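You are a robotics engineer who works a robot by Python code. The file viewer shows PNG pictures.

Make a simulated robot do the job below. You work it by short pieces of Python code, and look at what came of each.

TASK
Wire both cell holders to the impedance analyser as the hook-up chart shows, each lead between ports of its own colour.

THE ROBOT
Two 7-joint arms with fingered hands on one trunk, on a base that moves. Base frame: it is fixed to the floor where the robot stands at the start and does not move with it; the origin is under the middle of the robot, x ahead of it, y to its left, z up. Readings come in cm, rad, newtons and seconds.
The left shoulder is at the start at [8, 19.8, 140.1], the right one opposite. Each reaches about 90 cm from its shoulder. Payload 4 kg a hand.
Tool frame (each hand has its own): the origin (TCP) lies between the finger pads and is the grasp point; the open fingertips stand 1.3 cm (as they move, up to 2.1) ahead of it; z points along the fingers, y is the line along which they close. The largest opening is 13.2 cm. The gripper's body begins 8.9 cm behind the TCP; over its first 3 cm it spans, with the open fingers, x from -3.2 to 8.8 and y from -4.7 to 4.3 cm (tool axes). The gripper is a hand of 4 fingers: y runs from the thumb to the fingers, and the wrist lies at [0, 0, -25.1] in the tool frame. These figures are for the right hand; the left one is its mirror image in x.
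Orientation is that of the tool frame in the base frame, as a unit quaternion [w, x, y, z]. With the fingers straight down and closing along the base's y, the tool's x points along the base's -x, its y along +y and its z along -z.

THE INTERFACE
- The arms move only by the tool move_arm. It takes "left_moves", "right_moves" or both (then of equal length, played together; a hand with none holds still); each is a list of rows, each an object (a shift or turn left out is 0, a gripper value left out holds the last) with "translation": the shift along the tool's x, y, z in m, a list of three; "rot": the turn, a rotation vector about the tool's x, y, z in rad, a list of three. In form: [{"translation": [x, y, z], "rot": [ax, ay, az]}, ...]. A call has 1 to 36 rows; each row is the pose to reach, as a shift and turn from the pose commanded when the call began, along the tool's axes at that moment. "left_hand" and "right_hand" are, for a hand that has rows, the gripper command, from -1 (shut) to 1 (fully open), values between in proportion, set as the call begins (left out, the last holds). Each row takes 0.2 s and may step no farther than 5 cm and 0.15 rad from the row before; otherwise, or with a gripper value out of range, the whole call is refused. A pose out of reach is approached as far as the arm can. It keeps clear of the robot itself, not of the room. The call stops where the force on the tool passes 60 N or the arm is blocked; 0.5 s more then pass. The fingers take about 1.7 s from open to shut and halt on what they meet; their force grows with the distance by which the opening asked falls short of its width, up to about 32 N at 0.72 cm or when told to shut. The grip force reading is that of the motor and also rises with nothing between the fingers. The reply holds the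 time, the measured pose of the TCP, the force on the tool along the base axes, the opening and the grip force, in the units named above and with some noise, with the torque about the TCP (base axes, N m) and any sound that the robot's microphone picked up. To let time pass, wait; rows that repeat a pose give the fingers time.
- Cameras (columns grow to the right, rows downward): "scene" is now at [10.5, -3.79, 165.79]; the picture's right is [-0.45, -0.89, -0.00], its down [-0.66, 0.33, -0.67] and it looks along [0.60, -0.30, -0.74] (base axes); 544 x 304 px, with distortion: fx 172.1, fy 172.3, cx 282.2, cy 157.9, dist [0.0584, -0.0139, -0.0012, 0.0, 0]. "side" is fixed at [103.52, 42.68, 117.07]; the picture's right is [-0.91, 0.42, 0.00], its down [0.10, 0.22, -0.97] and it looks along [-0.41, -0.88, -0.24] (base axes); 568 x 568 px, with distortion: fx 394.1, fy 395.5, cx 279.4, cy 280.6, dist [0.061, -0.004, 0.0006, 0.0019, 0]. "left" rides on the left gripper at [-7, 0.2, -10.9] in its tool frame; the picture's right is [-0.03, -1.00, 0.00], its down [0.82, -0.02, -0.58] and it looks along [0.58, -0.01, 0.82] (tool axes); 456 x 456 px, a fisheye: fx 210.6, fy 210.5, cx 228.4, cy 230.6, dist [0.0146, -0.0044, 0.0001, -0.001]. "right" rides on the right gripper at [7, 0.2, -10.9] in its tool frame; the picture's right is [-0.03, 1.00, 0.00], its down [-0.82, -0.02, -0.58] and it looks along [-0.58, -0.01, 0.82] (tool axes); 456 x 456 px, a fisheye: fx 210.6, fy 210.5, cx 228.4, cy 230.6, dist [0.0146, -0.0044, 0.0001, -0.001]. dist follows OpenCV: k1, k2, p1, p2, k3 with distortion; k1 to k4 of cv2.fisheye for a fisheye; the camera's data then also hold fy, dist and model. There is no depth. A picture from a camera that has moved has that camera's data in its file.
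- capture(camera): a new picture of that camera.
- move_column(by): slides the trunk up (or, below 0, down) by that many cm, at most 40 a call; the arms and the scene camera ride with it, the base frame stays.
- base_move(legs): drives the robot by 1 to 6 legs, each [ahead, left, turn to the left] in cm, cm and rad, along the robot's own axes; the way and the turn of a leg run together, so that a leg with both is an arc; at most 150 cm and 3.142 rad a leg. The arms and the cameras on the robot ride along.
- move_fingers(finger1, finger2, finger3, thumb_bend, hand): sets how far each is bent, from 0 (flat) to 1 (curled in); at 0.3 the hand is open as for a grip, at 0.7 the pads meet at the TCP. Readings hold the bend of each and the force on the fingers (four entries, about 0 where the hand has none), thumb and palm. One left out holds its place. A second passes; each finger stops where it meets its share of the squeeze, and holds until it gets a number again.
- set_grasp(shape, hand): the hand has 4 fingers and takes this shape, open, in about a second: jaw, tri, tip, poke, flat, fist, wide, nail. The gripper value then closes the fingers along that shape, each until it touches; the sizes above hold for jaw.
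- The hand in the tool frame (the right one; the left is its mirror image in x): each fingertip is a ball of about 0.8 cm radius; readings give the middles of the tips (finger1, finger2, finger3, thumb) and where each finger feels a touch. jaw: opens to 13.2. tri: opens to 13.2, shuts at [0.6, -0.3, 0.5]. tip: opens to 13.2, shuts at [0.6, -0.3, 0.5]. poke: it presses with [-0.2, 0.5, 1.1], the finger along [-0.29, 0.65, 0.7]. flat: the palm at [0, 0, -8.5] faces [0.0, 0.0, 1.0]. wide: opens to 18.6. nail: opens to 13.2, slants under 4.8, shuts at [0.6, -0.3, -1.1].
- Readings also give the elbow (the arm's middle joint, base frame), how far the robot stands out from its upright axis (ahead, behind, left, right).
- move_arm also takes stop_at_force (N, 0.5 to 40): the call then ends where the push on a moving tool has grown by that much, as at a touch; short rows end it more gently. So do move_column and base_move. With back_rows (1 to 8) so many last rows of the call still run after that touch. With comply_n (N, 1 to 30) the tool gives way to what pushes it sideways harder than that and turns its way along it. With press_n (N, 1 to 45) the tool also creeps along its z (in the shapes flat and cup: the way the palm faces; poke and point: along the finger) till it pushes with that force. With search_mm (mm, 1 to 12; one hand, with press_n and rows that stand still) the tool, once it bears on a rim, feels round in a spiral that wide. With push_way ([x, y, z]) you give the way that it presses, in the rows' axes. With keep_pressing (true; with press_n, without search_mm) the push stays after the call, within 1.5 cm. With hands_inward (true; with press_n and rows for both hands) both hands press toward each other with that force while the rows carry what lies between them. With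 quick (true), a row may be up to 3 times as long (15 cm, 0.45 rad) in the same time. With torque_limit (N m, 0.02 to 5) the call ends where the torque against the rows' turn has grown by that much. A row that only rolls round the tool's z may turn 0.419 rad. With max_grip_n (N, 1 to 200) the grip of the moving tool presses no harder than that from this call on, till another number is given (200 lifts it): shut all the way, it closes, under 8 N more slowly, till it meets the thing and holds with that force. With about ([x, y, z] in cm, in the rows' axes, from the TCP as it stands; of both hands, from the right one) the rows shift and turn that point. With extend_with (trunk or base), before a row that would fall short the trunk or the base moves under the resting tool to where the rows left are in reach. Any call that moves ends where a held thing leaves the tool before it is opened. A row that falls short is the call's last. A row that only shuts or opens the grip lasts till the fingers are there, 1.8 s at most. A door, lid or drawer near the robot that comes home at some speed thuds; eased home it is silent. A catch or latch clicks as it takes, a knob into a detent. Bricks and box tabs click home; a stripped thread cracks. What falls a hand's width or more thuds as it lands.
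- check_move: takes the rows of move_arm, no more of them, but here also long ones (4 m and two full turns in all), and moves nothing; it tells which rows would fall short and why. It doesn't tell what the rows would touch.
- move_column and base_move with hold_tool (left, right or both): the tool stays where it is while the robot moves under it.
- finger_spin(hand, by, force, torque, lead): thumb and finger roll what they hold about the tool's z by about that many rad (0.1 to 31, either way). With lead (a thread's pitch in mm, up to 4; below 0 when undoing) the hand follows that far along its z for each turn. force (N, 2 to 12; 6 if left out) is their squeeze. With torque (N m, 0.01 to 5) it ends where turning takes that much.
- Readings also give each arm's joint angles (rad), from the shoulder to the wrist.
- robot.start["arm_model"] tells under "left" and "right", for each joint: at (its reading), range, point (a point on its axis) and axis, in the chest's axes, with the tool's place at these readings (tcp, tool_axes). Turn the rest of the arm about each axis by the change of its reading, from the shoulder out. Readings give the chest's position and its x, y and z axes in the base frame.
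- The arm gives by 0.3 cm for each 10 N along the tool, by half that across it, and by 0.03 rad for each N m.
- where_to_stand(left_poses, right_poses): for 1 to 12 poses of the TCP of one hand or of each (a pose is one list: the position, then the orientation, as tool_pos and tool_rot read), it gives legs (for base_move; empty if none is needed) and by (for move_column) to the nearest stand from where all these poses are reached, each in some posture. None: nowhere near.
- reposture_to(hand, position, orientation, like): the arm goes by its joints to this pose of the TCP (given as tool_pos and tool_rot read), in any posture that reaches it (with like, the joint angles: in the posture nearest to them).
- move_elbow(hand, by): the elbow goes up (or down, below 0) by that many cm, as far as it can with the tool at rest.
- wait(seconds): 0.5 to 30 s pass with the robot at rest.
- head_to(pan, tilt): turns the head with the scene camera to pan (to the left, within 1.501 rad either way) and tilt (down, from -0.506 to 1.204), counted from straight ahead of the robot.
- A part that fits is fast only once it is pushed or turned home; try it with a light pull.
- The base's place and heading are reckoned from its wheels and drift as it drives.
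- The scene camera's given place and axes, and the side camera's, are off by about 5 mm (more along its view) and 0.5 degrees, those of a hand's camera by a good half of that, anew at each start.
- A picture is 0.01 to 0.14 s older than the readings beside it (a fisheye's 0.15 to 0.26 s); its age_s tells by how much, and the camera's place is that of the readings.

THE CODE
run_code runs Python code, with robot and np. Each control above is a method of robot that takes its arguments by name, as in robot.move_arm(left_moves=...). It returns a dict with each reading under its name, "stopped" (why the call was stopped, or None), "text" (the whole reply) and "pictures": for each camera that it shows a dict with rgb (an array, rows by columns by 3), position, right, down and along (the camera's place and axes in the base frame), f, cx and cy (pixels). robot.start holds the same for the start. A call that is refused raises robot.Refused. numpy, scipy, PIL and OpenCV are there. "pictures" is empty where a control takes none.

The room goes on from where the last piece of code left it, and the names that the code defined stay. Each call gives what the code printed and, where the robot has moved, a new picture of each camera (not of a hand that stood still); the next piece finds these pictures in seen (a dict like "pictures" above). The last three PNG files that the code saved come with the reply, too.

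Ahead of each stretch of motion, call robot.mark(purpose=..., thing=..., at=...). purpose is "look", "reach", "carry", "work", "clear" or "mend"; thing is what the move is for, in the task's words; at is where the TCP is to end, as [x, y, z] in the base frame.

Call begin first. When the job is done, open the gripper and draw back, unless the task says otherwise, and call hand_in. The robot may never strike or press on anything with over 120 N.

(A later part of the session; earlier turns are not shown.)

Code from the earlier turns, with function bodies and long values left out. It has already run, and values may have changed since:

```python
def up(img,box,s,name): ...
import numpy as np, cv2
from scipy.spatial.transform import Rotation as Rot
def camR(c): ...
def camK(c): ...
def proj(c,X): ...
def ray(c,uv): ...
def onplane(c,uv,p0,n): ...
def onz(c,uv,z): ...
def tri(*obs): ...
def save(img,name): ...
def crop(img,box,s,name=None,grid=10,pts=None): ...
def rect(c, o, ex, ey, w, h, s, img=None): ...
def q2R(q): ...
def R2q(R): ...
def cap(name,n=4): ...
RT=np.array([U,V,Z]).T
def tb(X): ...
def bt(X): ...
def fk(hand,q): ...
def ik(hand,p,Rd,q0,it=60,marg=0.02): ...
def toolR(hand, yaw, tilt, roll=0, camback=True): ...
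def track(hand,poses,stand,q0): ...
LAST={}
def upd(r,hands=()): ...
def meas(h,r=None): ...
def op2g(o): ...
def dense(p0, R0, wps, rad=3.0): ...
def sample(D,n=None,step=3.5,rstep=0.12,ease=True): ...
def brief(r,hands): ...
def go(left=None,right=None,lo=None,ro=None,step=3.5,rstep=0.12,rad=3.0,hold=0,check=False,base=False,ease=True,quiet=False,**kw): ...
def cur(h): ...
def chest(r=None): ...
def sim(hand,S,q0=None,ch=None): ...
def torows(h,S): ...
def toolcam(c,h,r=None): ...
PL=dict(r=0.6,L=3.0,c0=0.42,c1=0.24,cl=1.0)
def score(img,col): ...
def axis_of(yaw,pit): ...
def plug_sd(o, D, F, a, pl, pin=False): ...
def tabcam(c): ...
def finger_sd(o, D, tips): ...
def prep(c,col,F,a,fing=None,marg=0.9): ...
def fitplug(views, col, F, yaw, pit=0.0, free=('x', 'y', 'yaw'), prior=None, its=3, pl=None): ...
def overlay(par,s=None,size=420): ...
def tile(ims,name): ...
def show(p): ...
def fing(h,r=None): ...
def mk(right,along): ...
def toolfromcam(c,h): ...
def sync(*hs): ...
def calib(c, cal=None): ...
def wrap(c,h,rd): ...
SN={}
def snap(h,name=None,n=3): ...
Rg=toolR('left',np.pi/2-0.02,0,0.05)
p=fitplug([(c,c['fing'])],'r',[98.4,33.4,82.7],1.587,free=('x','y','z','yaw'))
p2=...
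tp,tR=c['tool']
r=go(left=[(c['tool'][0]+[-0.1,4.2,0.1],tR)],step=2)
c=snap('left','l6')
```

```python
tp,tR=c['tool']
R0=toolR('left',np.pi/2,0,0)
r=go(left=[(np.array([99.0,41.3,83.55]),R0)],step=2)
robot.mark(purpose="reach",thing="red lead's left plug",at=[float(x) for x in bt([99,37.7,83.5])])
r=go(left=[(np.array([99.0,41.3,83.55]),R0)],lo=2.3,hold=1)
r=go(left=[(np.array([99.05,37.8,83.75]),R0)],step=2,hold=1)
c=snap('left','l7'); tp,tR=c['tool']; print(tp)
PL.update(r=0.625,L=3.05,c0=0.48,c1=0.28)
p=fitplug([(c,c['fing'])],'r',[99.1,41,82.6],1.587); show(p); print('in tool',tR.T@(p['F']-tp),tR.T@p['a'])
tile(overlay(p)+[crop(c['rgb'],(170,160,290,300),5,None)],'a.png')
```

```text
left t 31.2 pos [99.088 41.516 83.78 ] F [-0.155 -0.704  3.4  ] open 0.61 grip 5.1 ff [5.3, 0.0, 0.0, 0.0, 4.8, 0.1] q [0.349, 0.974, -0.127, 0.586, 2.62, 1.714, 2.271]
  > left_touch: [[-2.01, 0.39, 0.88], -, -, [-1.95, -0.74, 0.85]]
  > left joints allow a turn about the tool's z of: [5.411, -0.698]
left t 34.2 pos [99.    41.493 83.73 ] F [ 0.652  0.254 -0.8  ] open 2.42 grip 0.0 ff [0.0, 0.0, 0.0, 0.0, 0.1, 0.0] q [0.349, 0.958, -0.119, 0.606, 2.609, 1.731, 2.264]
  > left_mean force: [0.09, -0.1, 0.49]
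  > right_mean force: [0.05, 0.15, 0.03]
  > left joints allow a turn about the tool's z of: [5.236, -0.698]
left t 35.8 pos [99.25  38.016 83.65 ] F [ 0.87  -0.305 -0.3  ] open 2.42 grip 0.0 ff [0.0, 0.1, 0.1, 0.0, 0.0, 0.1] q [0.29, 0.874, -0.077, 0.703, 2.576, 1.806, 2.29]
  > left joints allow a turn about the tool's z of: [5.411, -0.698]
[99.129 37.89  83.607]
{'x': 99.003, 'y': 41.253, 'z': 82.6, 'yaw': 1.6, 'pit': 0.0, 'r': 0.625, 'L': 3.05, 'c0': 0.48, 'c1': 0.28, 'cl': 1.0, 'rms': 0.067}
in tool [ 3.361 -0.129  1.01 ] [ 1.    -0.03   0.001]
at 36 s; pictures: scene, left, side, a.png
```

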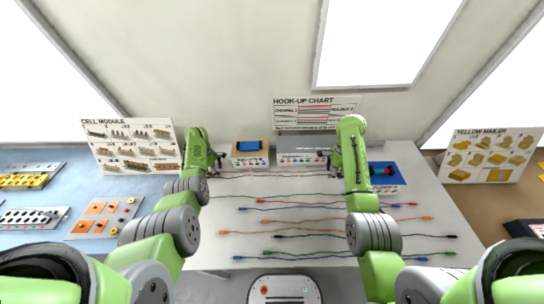

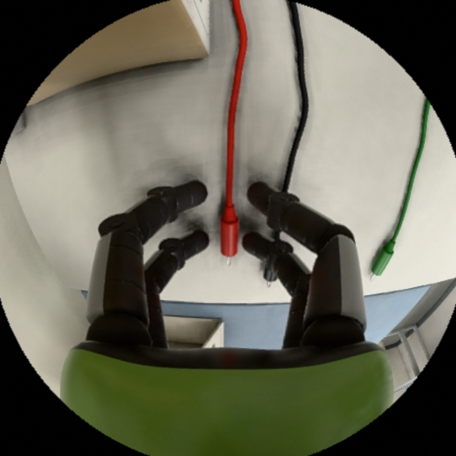

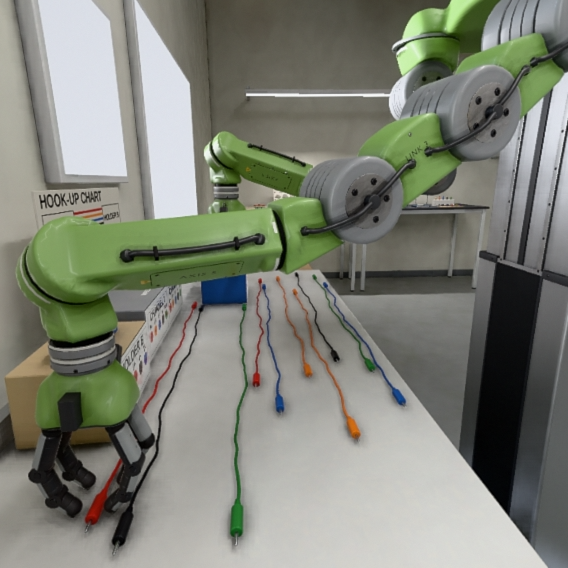

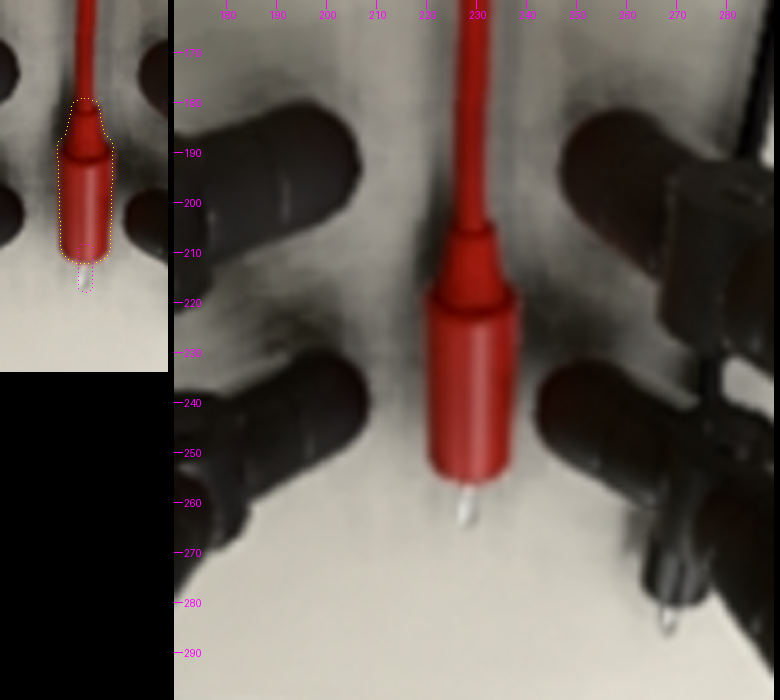

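```python
def tstate(h):
    r=LAST; print(h,'tips',r[h+'_fingertips'],'bend',r[h+'_bend'])
Rg=toolR('left',np.pi/2+0.02,0,0)
r=go(left=[(tp+[-0.2,0,-0.2],Rg)],hold=6,press_n=5)
tstate('left')
r=go(left=[cur('left')],lo=0,hold=3,press_n=5,max_grip_n=200)
tstate('left')
c=snap('left','l8'); tp,tR=c['tool']; print(tp)
tile([crop(c['rgb'],(170,160,290,300),6,None)],'a.png')
```

```text
left t 37.4 pos [99.195 37.855 83.48 ] F [0.875 0.234 5.2  ] open 2.23 grip 0.0 ff [2.2, 0.0, 1.4, 0.1, 2.0, 0.0] q [0.29, 0.883, -0.086, 0.691, 2.587, 1.787, 2.32]
  > left_mean force: [0.4, 0.03, 5.0]
  > left_touch: [[-1.93, 1.75, 1.49], -, [1.76, -1.76, 1.43], [-1.81, -2.06, 1.38]]
  > right_mean force: [-0.01, 0.18, -0.19]
  > left joints allow a turn about the tool's z of: [5.411, -0.524]
left tips [[-1.79, 1.9, 0.52], [1.82, 2.01, 0.42], [1.79, -1.91, 0.51], [-1.88, -1.88, 0.52]] bend [0.63, 0.63, 0.63, 0.63]
left t 38.7 pos [99.225 37.888 83.56 ] F [-0.445  0.041  6.9  ] open 0.0 grip 1.2 ff [3.9, 0.1, 0.1, 0.0, 2.8, 0.0] q [0.291, 0.881, -0.084, 0.695, 2.585, 1.792, 2.316]
  > left_mean force: [-0.42, 0.29, 5.76]
  > left_touch: [[-1.79, 0.81, 1.61], -, -, [-1.84, -0.78, 1.6]]
  > right_mean force: [-0.33, 0.31, 0.2]
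  > left joints allow a turn about the tool's z of: [5.411, -0.524]
left tips [[-1.79, 0.95, 0.57], [1.75, 1.3, 0.56], [1.83, -1.43, 0.51], [-1.91, -0.62, 0.62]] bend [0.69, 0.67, 0.67, 0.7]
[99.028 37.822 83.655]
at 39 s; pictures: scene, left, side, a.png
```

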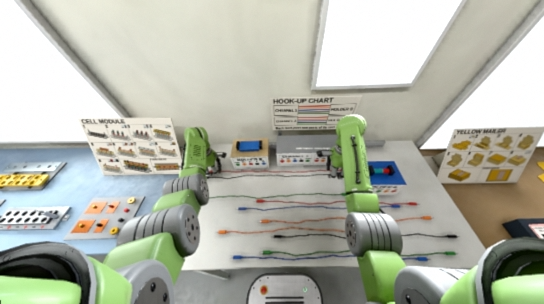

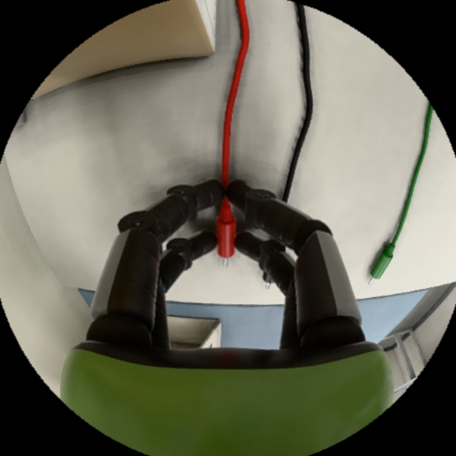

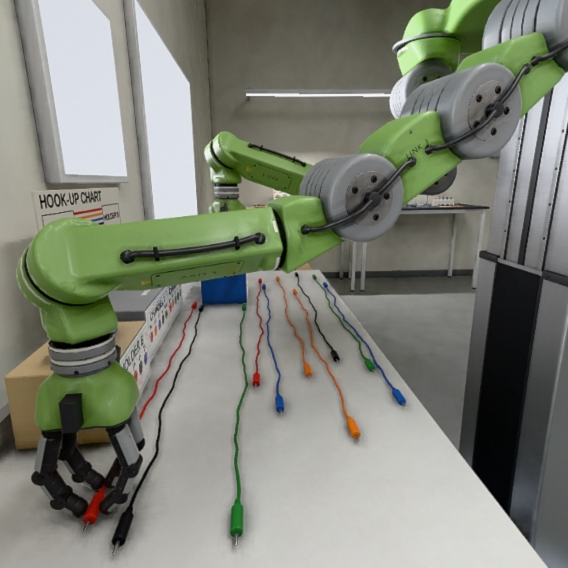

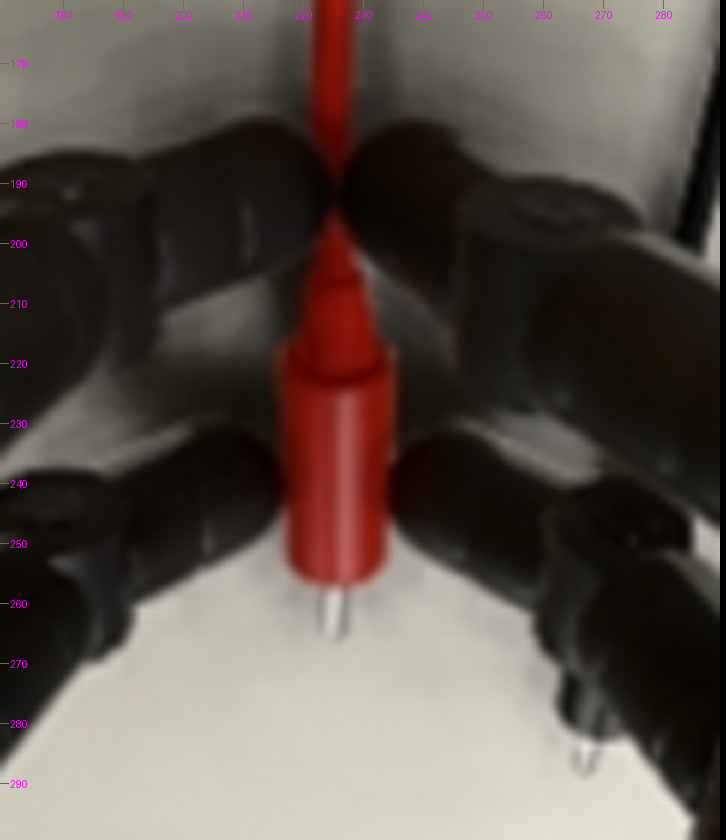

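```python
r=upd(robot.move_fingers(finger1=0.66,thumb_bend=0.66,finger2=0.75,finger3=0.75,hand='left')); brief(r,['left']); tstate('left')
c=snap('left','l9'); tp,tR=c['tool']; print(tp)
tile([crop(c['rgb'],(170,160,290,300),6,None)],'a.png')
```

```text
left t 40.2 pos [99.221 37.844 83.55 ] F [-1.739 -1.322  8.   ] open 0.01 grip 13.3 ff [5.3, 9.9, 10.3, 0.1, 0.0, 0.1] q [0.291, 0.88, -0.082, 0.695, 2.583, 1.798, 2.314]
  > left_mean force: [-0.84, 0.51, 7.48]
  > left_touch: [[-1.81, 1.03, 1.61], [1.82, 0.62, 0.62], [1.85, -0.49, 0.57], -]
  > right_mean force: [-0.09, -0.2, 0.15]
left tips [[-1.86, 1.14, 0.62], [1.78, 1.07, 0.36], [1.83, -0.93, 0.43], [-1.82, -0.32, 0.49]] bend [0.68, 0.69, 0.69, 0.7]
[99.019 37.775 83.63 ]
at 40 s; pictures: scene, left, side, a.png
```

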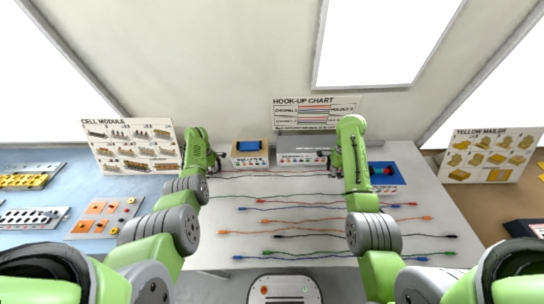

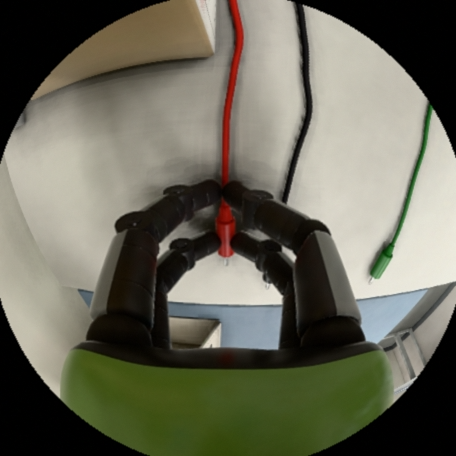

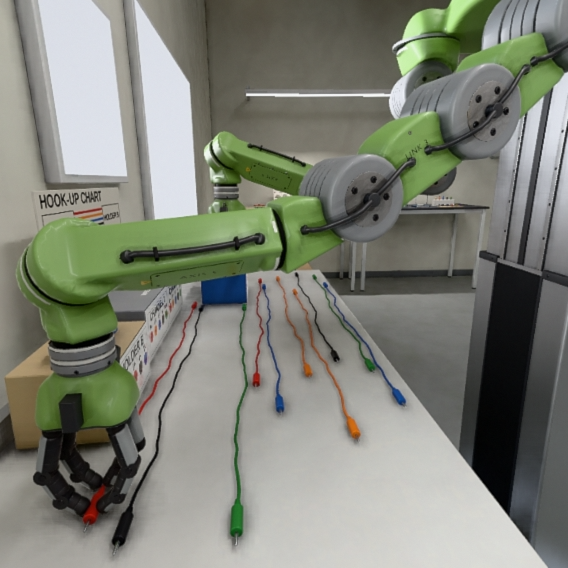

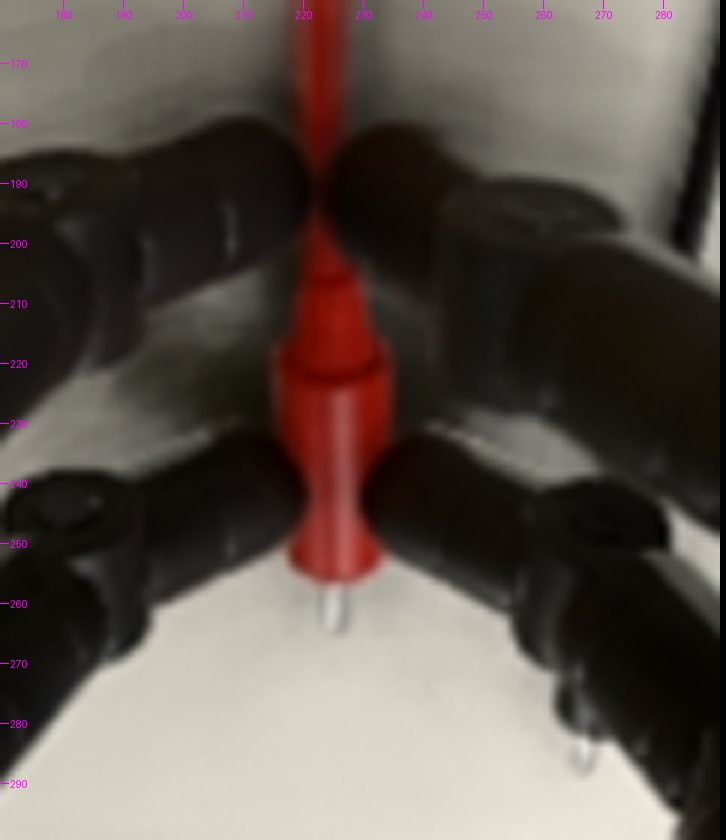

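```python
robot.mark(purpose="carry",thing="red lead's left plug",at=[float(x) for x in bt([98,38,88])])
r=go(left=[(tp+[-0.3,0,4.5],tR)],step=1.2,hold=2); tstate('left')
c=snap('left','l10'); tp,tR=c['tool']; print(tp)
s=snap('side','s10',4)
p=fitplug([(c,c['fing'])],'r',tp+tR@[3.3,0,1.0],1.6,free=('x','y','z','yaw','pit')); show(p); print('in tool',tR.T@(p['F']-tp),tR.T@p['a'])
q=proj(s,tp).astype(int)
tile(overlay(p)+[crop(c['rgb'],(170,160,290,300),5,None),crop(s['rgb'],(q[0]-50,q[1]-40,q[0]+50,q[1]+60),7,None)],'a.png')
```

```text
left t 41.9 pos [98.915 38.078 86.88 ] F [1.32  0.193 1.2  ] open 1.29 grip 0.2 ff [0.0, 0.1, 0.0, 0.1, 0.0, 0.0] q [0.295, 0.789, 0.017, 0.834, 2.478, 2.004, 2.21]
STOPPED stopped in row 6 (left hand): the held thing left the tool; the commanded pose is now the measured one
  > left joints allow a turn about the tool's z of: [5.236, -0.698]
  > stopped in row 6 (left hand): the held thing left the tool; the commanded pose is now the measured one
left tips [[-1.82, 1.36, 0.6], [1.79, 0.67, 0.26], [1.73, -0.6, 0.16], [-1.74, -1.41, 0.6]] bend [0.66, 0.72, 0.72, 0.67]
[98.791 37.928 87.025]
{'x': 98.931, 'y': 41.352, 'z': 82.378, 'yaw': 1.589, 'pit': -0.049, 'r': 0.625, 'L': 3.05, 'c0': 0.48, 'c1': 0.28, 'cl': 1.0, 'rms': 0.055}
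in tool [3.417 0.212 4.65 ] [0.999 0.004 0.05 ]
at 42 s; pictures: scene, left, side, a.png
```

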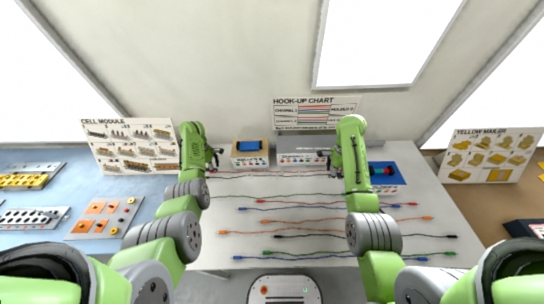

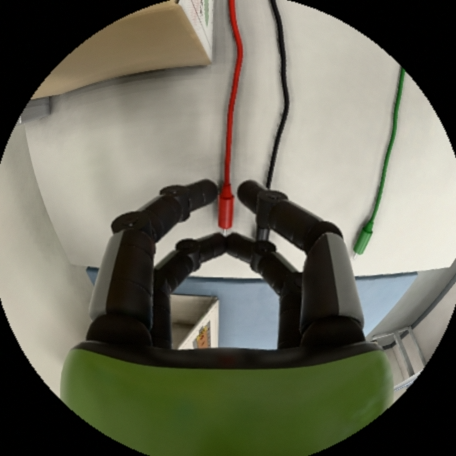

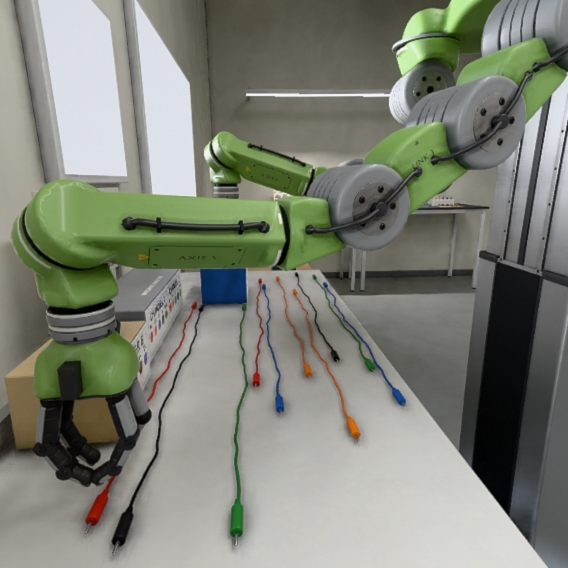

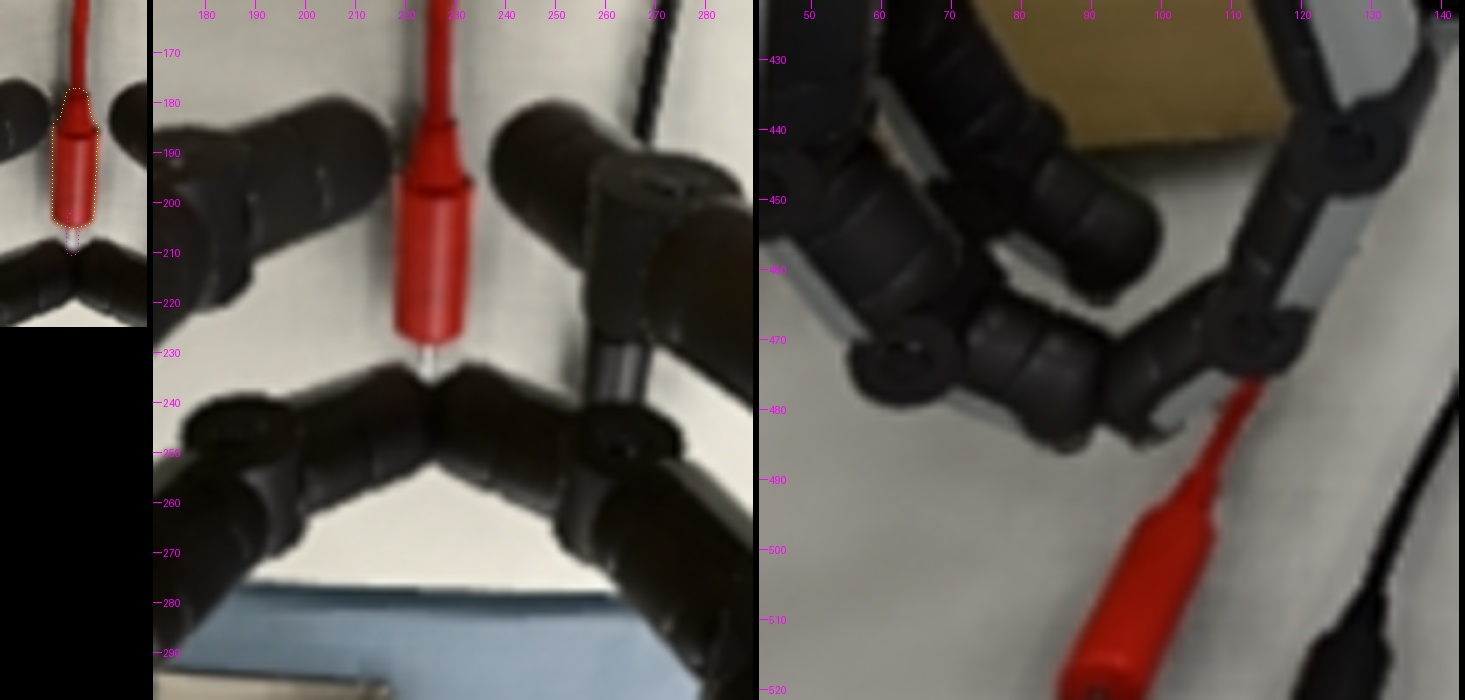

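```python
robot.mark(purpose="mend",thing="red lead's left plug",at=[float(x) for x in bt([99,37.7,81.8])])
upd(robot.set_grasp(shape='nail',hand='left')); sync('left')
Rg=toolR('left',np.pi/2+0.02,0,0)
r=go(left=[(np.array([99.0,37.75,85.2]),Rg)],lo=2.3,step=0.35,hold=2); tstate('left')
r=go(left=[(np.array([99.0,37.75,82.5]),Rg)],step=1.5,hold=1); tstate('left')
c=snap('left','l11'); tp,tR=c['tool']; print(tp)
s=snap('side','s11',4)
p=fitplug([(c,c['fing'])],'r',[99,41.3,82.6],1.6); show(p); print('in tool',tR.T@(p['F']-tp),tR.T@p['a'])
q=proj(s,tp).astype(int)
tile(overlay(p)+[crop(c['rgb'],(130,170,320,310),4,None),crop(s['rgb'],(q[0]-60,q[1]-60,q[0]+60,q[1]+50),6,None)],'a.png')
```

```text
left t 45.2 pos [98.953 37.761 85.12 ] F [ 0.368 -0.393  0.   ] open 2.58 grip 0.0 ff [0.1, 0.1, 0.1, 0.0, 0.0, 0.1] q [0.29, 0.826, -0.03, 0.773, 2.532, 1.901, 2.267]
  > left_mean force: [0.31, -0.2, -0.22]
  > right_mean force: [-0.05, 0.05, 0.19]
  > left joints allow a turn about the tool's z of: [5.411, -0.698]
left tips [[-1.73, 1.96, -1.06], [1.81, 2.06, -1.13], [1.78, -2.0, -1.07], [-1.79, -2.1, -1.08]] bend [0.68, 0.68, 0.68, 0.52]
left t 46.5 pos [99.012 37.912 82.42 ] F [-0.647  0.284 -0.6  ] open 2.31 grip 0.0 ff [0.1, 0.1, 0.0, 0.0, 0.0, 0.1] q [0.29, 0.887, -0.096, 0.67, 2.602, 1.749, 2.337]
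  > left joints allow a turn about the tool's z of: [5.411, -0.524]
left tips [[-1.81, 1.91, -1.16], [1.83, 1.89, -1.08], [1.8, -1.87, -1.19], [-1.77, -1.93, -1.12]] bend [0.69, 0.69, 0.69, 0.53]
[98.938 37.814 82.331]
{'x': 98.818, 'y': 41.139, 'z': 82.6, 'yaw': 1.583, 'pit': 0.0, 'r': 0.625, 'L': 3.05, 'c0': 0.48, 'c1': 0.28, 'cl': 1.0, 'rms': 0.065}
in tool [ 3.327 -0.042 -0.269] [1.   0.01 0.  ]
at 46 s; pictures: scene, left, side, a.png
```

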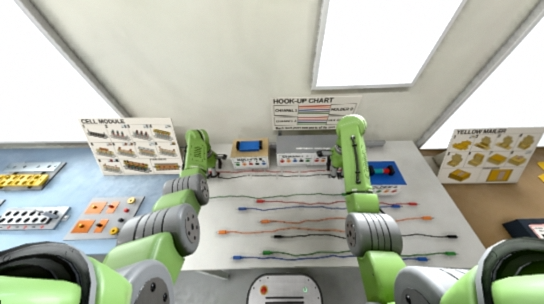

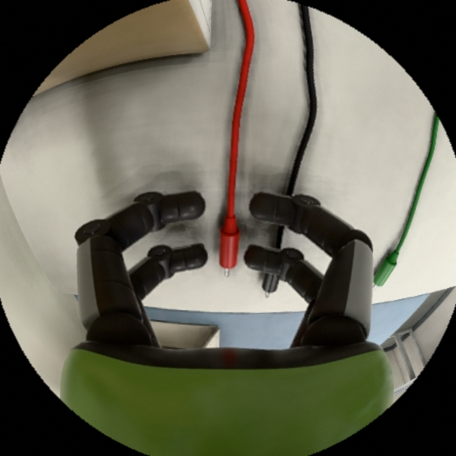

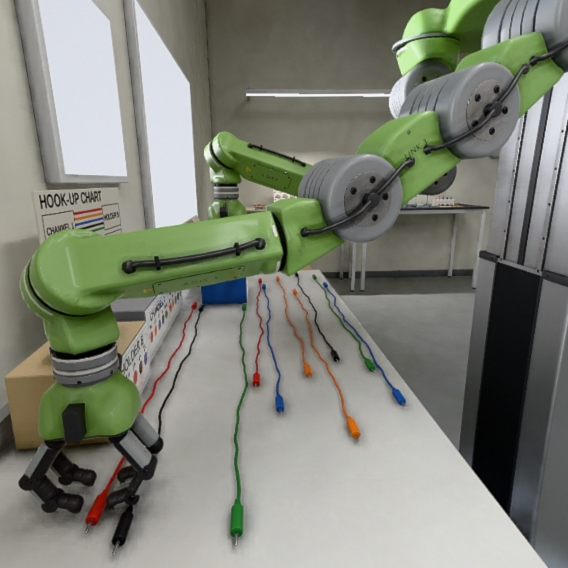

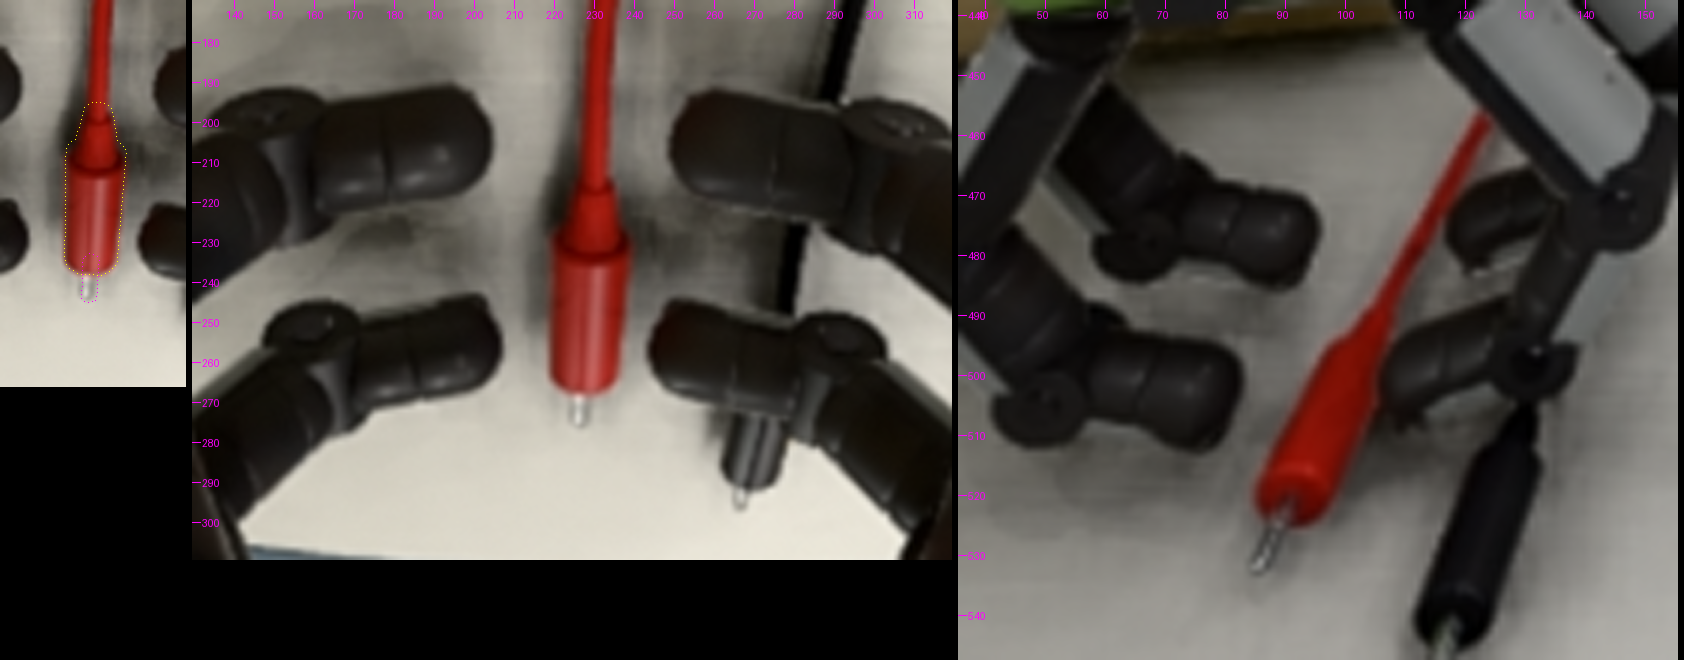

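```python
r=go(left=[(tp+[-0.03,0,-0.45],tR)],hold=5,press_n=3)
tstate('left')
r=go(left=[cur('left')],lo=0,hold=6,press_n=3,max_grip_n=10)
tstate('left')
def look(h,name,box=(150,170,300,310),side=True):
    c=snap(h,name); tp,tR=c['tool']; ims=[crop(c['rgb'],box,5,None)]
    if side:
        s=snap('side',None,4); q=proj(s,tp).astype(int); c['side']=s
        w=int(np.clip(2400/np.linalg.norm(tp-s['position']),22,60))
        if 0<q[0]<568 and 0<q[1]<568: ims.append(crop(s['rgb'],(q[0]-w,q[1]-w,q[0]+w,q[1]+w),int(350/w),None))
    tile(ims,'a.png'); print('tool',tp); return c,tp,tR
c,tp,tR=look('left','l12')
```

```text
left t 48.2 pos [99.049 37.873 81.67 ] F [ 0.286 -1.284  2.1  ] open 2.3 grip 0.1 ff [0.1, 0.0, 2.4, 0.0, 0.5, 0.1] q [0.29, 0.92, -0.122, 0.618, 2.627, 1.691, 2.365]
  > left_mean force: [0.26, -0.68, 1.63]
  > left_touch: [-, -, [2.23, -3.46, -0.94], [-1.74, -1.95, -0.34]]
  > right_mean force: [-0.03, 0.0, 0.06]
  > left joints allow a turn about the tool's z of: [5.411, -0.524]
left tips [[-1.81, 1.91, -1.16], [1.83, 1.89, -1.08], [1.8, -1.95, -1.06], [-1.72, -1.88, -1.12]] bend [0.69, 0.69, 0.68, 0.53]
left t 50.4 pos [99.036 37.879 81.67 ] F [-0.7    0.693  1.2  ] open 0.33 grip 10.2 ff [0.4, 7.7, 7.9, 0.0, 0.0, 0.1] q [0.29, 0.915, -0.12, 0.623, 2.625, 1.696, 2.363]
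  > left_mean force: [-0.51, -0.73, 3.22]
  > left_touch: [[-1.76, 0.6, -0.27], [1.81, 0.67, -1.11], [1.8, -0.66, -1.08], -]
  > right_mean force: [-0.12, 0.1, -0.23]
  > left joints allow a turn about the tool's z of: [5.411, -0.524]
left tips [[-1.79, 0.67, -1.08], [1.76, 1.18, -1.22], [1.77, -1.2, -1.28], [-1.93, -0.73, -1.24]] bend [0.75, 0.73, 0.73, 0.61]
tool [98.976 37.781 81.655]
at 50 s; pictures: scene, left, side, a.png
```

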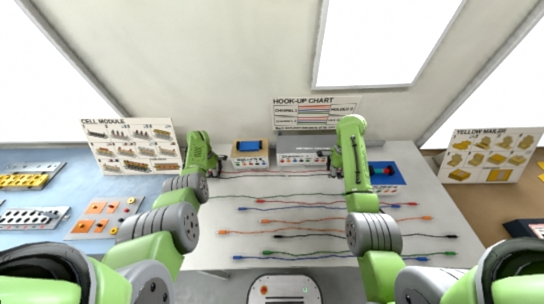

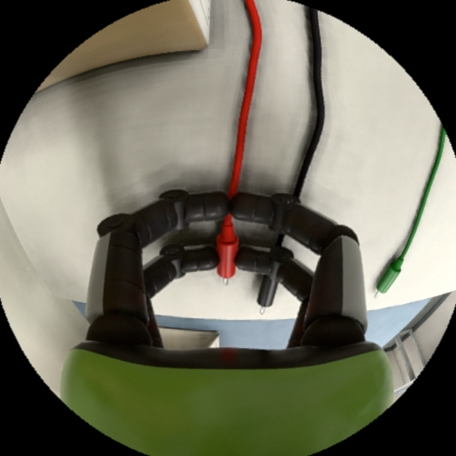

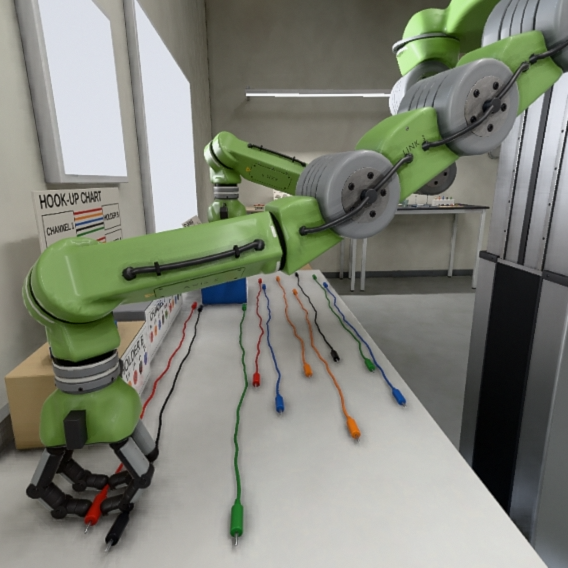

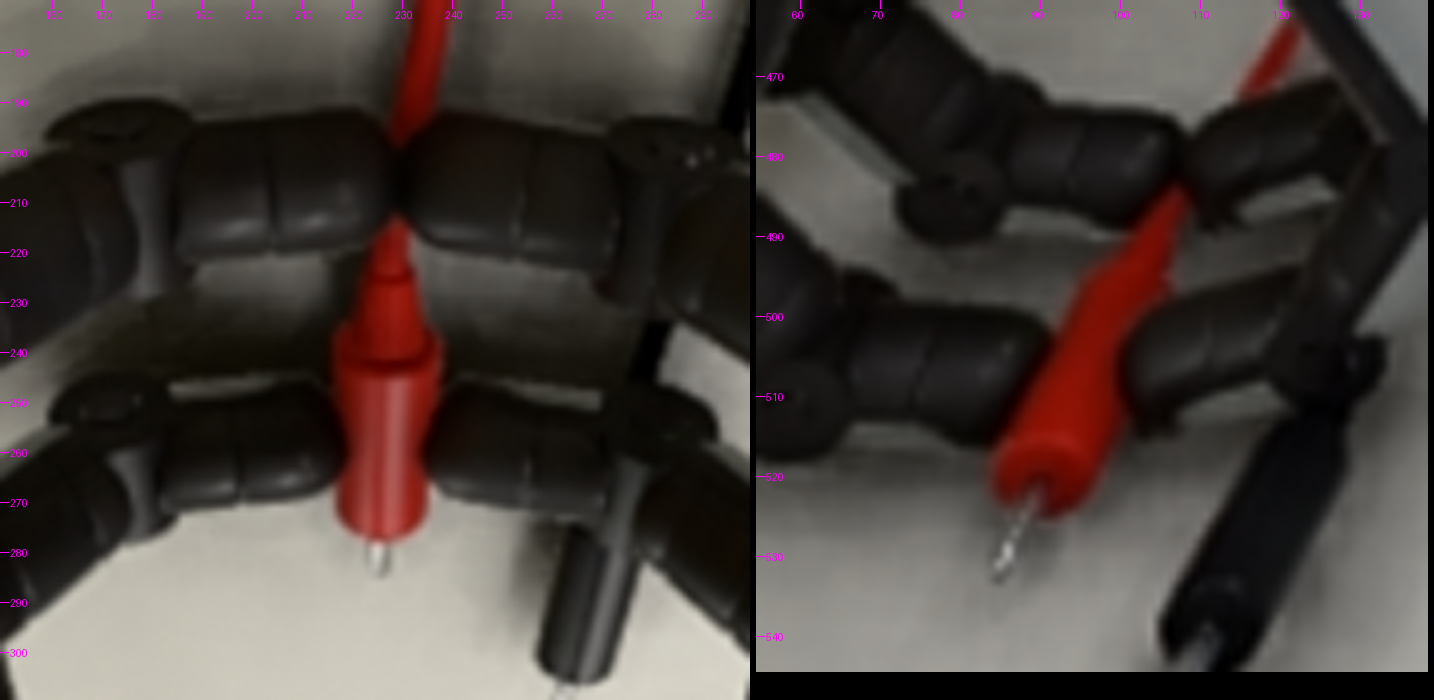

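```python
robot.mark(purpose="carry",thing="red lead's left plug",at=[float(x) for x in bt([98.5,38,86])])
r=go(left=[(tp+[0,0,4.5],tR)],step=0.8,hold=2); tstate('left')
c,tp,tR=look('left','l13')
p=fitplug([(c,c['fing'])],'r',tp+tR@[3.3,0,-1.0],1.6,free=('x','y','z','yaw','pit')); show(p); print('in tool',tR.T@(p['F']-tp),tR.T@p['a'])
tile(overlay(p),'b.png')
```

```text
left t 52.3 pos [98.898 37.9   86.09 ] F [ 0.497 -0.45  -0.1  ] open 0.32 grip 10.1 ff [0.0, 7.7, 7.1, 0.0, 0.1, 0.0] q [0.291, 0.808, 0.0, 0.796, 2.508, 1.948, 2.241]
  > left_mean force: [0.24, -0.27, -0.26]
  > left_touch: [-, [1.75, 0.51, -1.08], [1.83, -0.7, -1.01], -]
  > right_mean force: [-0.16, -0.54, -0.32]
  > left joints allow a turn about the tool's z of: [5.236, -0.698]
left tips [[-1.79, 0.67, -1.08], [1.76, 1.18, -1.22], [1.77, -1.2, -1.28], [-1.93, -0.73, -1.24]] bend [0.75, 0.73, 0.73, 0.61]
tool [98.961 37.813 86.093]
{'x': 98.929, 'y': 41.985, 'z': 86.432, 'yaw': 1.588, 'pit': 0.016, 'r': 0.625, 'L': 3.05, 'c0': 0.48, 'c1': 0.28, 'cl': 1.0, 'rms': 0.06}
in tool [ 4.171  0.07  -0.336] [ 1.     0.007 -0.015]
at 52 s; pictures: scene, left, side, a.png, b.png
```

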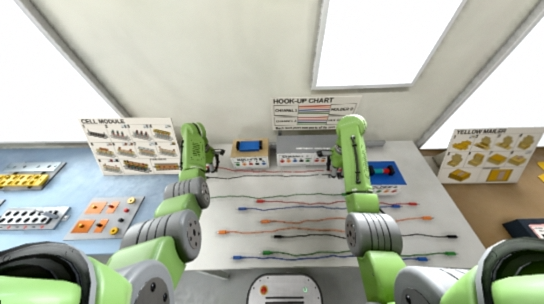

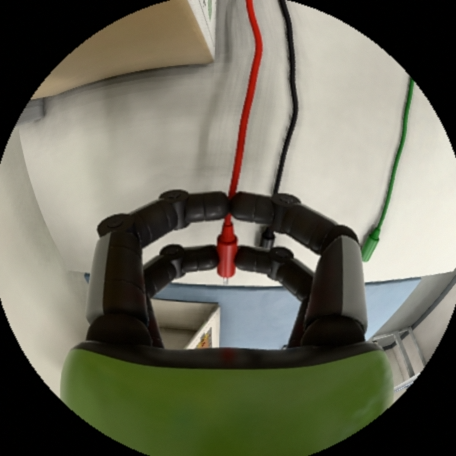

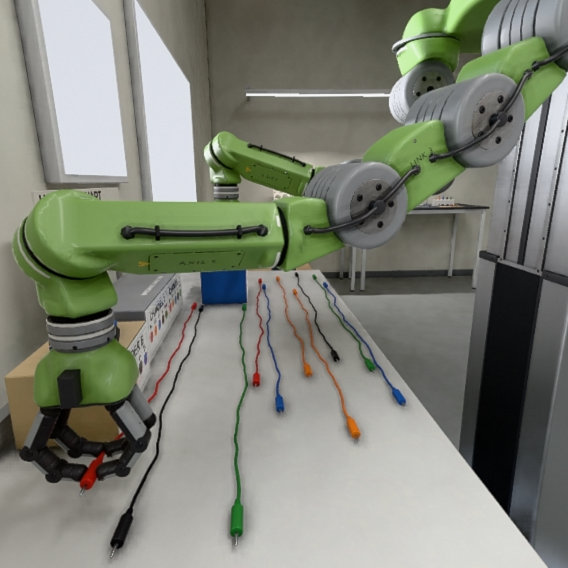

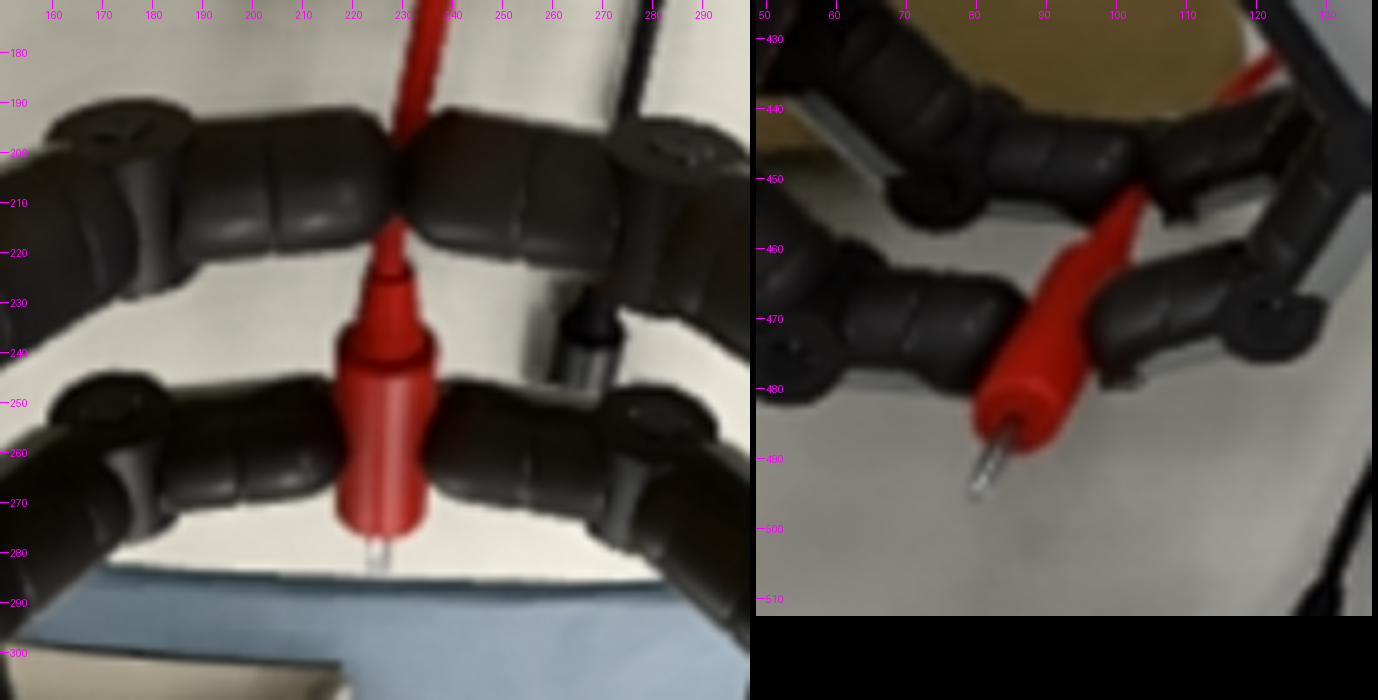

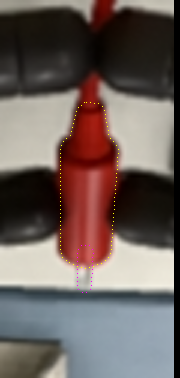

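```python
def span(h,a=40.,L=66.):
    s=min(np.sqrt(h*h+2*a*h),L); return (a*np.arcsinh(s/a)+L-s if s<L else np.sqrt(L*L-h*h)-1)+4
def tract(P,path):
    P=np.array(P,float); out=[]
    for a,b in zip(path[:-1],path[1:]):
        for s in np.linspace(0,1,40):
            q=np.array(a)+(np.array(b)-np.array(a))*s; d=q[:2]-P; n=np.linalg.norm(d); L=span(q[2]-82.6)
            if n>L: P+=d/n*(n-L)
        out.append(P.copy())
    return np.array(out)
s=snap('side'); print(onz(s,(194.3,304),83.1))
path=[(99,39.5,87),(96,40,103),(80,38,105),(66,33,106),(60,38,107)]
print(tract((98.2,-31),path))
def lean(R,du,dv):
    # lean the wrist by du toward +u and dv toward +v (rad)
    return Rot.from_rotvec([-dv,du,0]).as_matrix()@R
wp=[(np.array([96,38.3,102.]),lean(toolR('left',np.pi/2,0),-0.3,-0.1)),
    (np.array([80,36.5,104.]),lean(toolR('left',np.pi/2+0.3,0),-0.45,-0.15)),
    (np.array([67,31.5,105.]),lean(toolR('left',np.pi/2+0.5,0),-0.45,-0.1)),
    (np.array([61,36.5,106.]),lean(toolR('left',np.pi/2+0.5,0),-0.4,-0.2))]
print(sim('left',[(bt(p),RT@R) for p,R in wp]))
c_=go(left=wp,check=True)
rr=snap('right'); save(rr['rgb'],'a.png')
```

```text
[ 98.119 -32.266  83.1  ]
[[ 98.129 -23.56 ]
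 [ 97.8   -22.097]
 [ 97.175 -20.83 ]
 [ 93.088 -14.108]]
[[ 0.307  0.366  0.44   1.431  2.165  2.481  1.864  0.   ]
 [ 0.417 -0.23   0.64   2.081  2.03   2.709  1.901  0.   ]
 [ 0.541 -0.719  0.745  2.471  2.042  2.819  1.952  0.   ]
 [ 0.93  -0.898  0.883  2.473  2.136  2.785  1.631  0.   ]]
17 left hand would fall short: row 14, 15, 16, 17 (row 14: the arm would meet the robot's body; short by 0.9 cm and 0.017 rad; the last pose is in reach with the trunk moved by 5.0 cm; with extend_with the robot looks for a place from which the rows are in reach)
left fingertips at the last pose, as now bent (base frame): [[70.5, 10.2, 107.4], [70.4, 13.9, 107.7], [68.4, 13.6, 106.7], [69.2, 10.0, 106.8]]
at 52 s; pictures: scene, side, a.png
```

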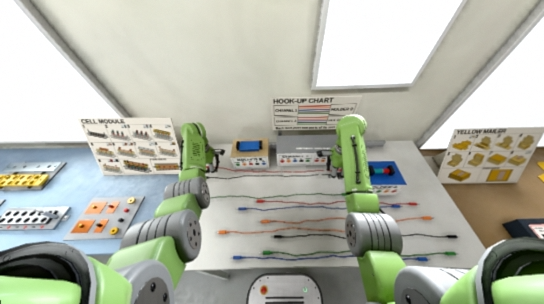

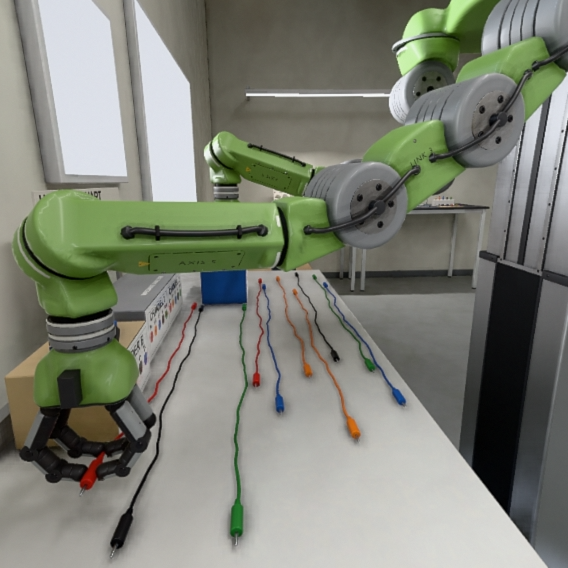

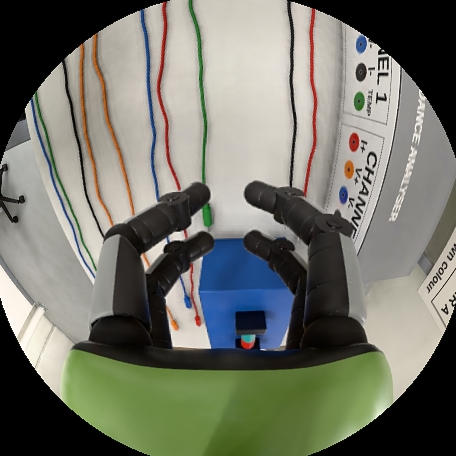

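```python
tstate('right'); print(LAST['right_opening'],LAST['right_shape'])
def intool(c):
    p,R=c['tool']; d=dict(c); d['position']=R.T@(c['position']-p)
    for k in ['right','down','along']: d[k]=R.T@c[k]
    return d
def gridim(c,x):
    t=intool(c); im=rect(t,[x,-7,-7],[0,1,0],[0,0,1],14,10,45)*1.6
    for i in range(0,im.shape[1],45): im[:,i]=im[:,i]*.6+np.array([100,0,100])
    for i in range(0,im.shape[0],45): im[i]=im[i]*.6+np.array([100,0,100])
    return im
save(np.vstack([np.hstack([gridim(rr,2.7),gridim(rr,-0.9)]),np.hstack([gridim(SN['r2'],2.7),gridim(SN['r2'],-0.9)]),np.hstack([gridim(SN['l13'],-2.7),gridim(SN['l13'],0.9)])]),'a.png')
```

```text
right tips [[1.81, 1.78, 0.55], [-1.81, 1.81, 0.45], [-1.74, -1.75, 0.51], [1.77, -1.78, 0.65]] bend [0.64, 0.64, 0.64, 0.65]
1.9 jaw
at 52 s; pictures: a.png
```

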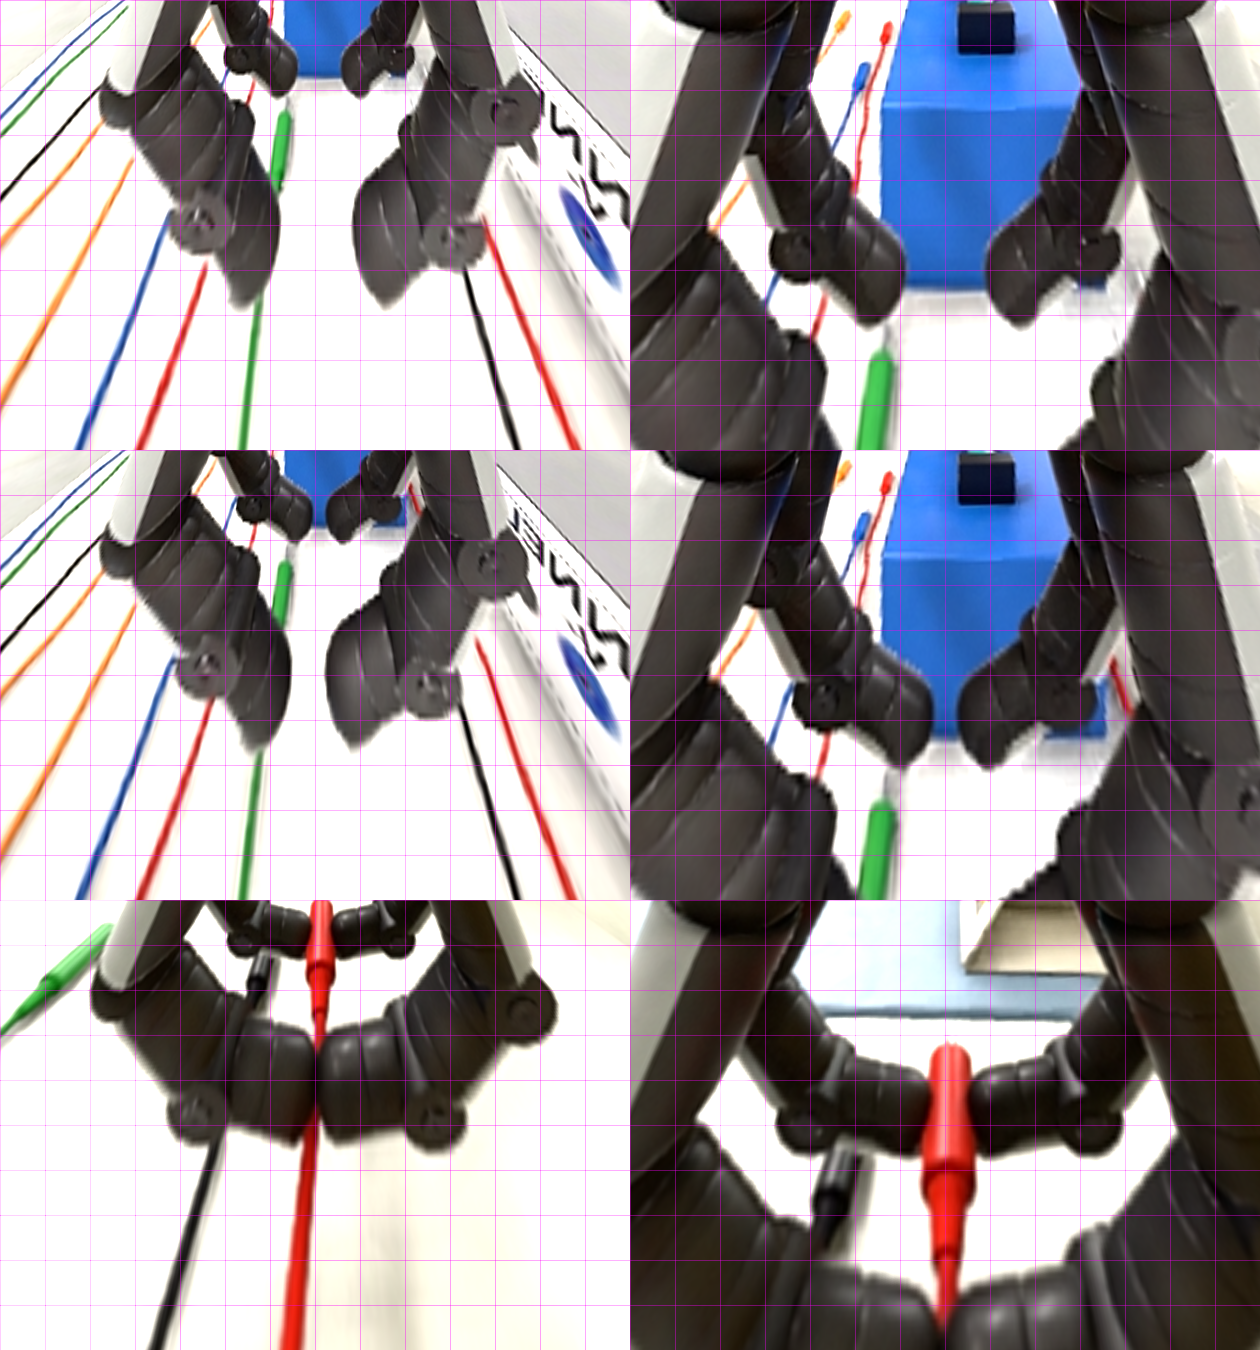

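```python
wp=[(np.array([96,36.5,101.]),lean(toolR('left',np.pi/2,0),-0.25,-0.05)),
    (np.array([82,37.0,103.]),lean(toolR('left',np.pi/2+0.25,0),-0.3,-0.05)),
    (np.array([69,38.5,103.]),lean(toolR('left',np.pi/2+0.42,0),-0.25,-0.1))]
print(tract((98.1,-32.3),[(99,39.5,87)]+[w[0]+[0,1.8,0] for w in wp]))
robot.mark(purpose="work",thing="red lead (draw its far plug out from behind holder A)",at=[float(x) for x in bt(wp[-1][0])])
c_=go(left=wp,check=True)
if 'every row' in c_['text']:
    r=go(left=wp,step=2.2,rad=6,hold=2); tstate('left')
    c,tp,tR=look('left','l14',side=False)
    rr=snap('right','r14'); save(rect(rr,[104,10,82.6],[0,-1,0],[-1,0,0],45,30,25),'b.png')
```

```text
[[ 98.083 -26.146]
 [ 97.557 -22.864]
 [ 95.594 -17.468]]
14 left hand would fall short: row 13, 14 (row 13: the arm would meet the robot's body; short by 0.9 cm and 0.017 rad; the last pose is in reach with the trunk moved by 5.0 cm; with extend_with the robot looks for a place from which the rows are in reach)
left fingertips at the last pose, as now bent (base frame): [[78.7, 9.2, 104.3], [79.0, 12.8, 104.5], [76.8, 12.7, 103.9], [77.4, 9.0, 104.0]]
at 52 s; pictures: scene, side
```

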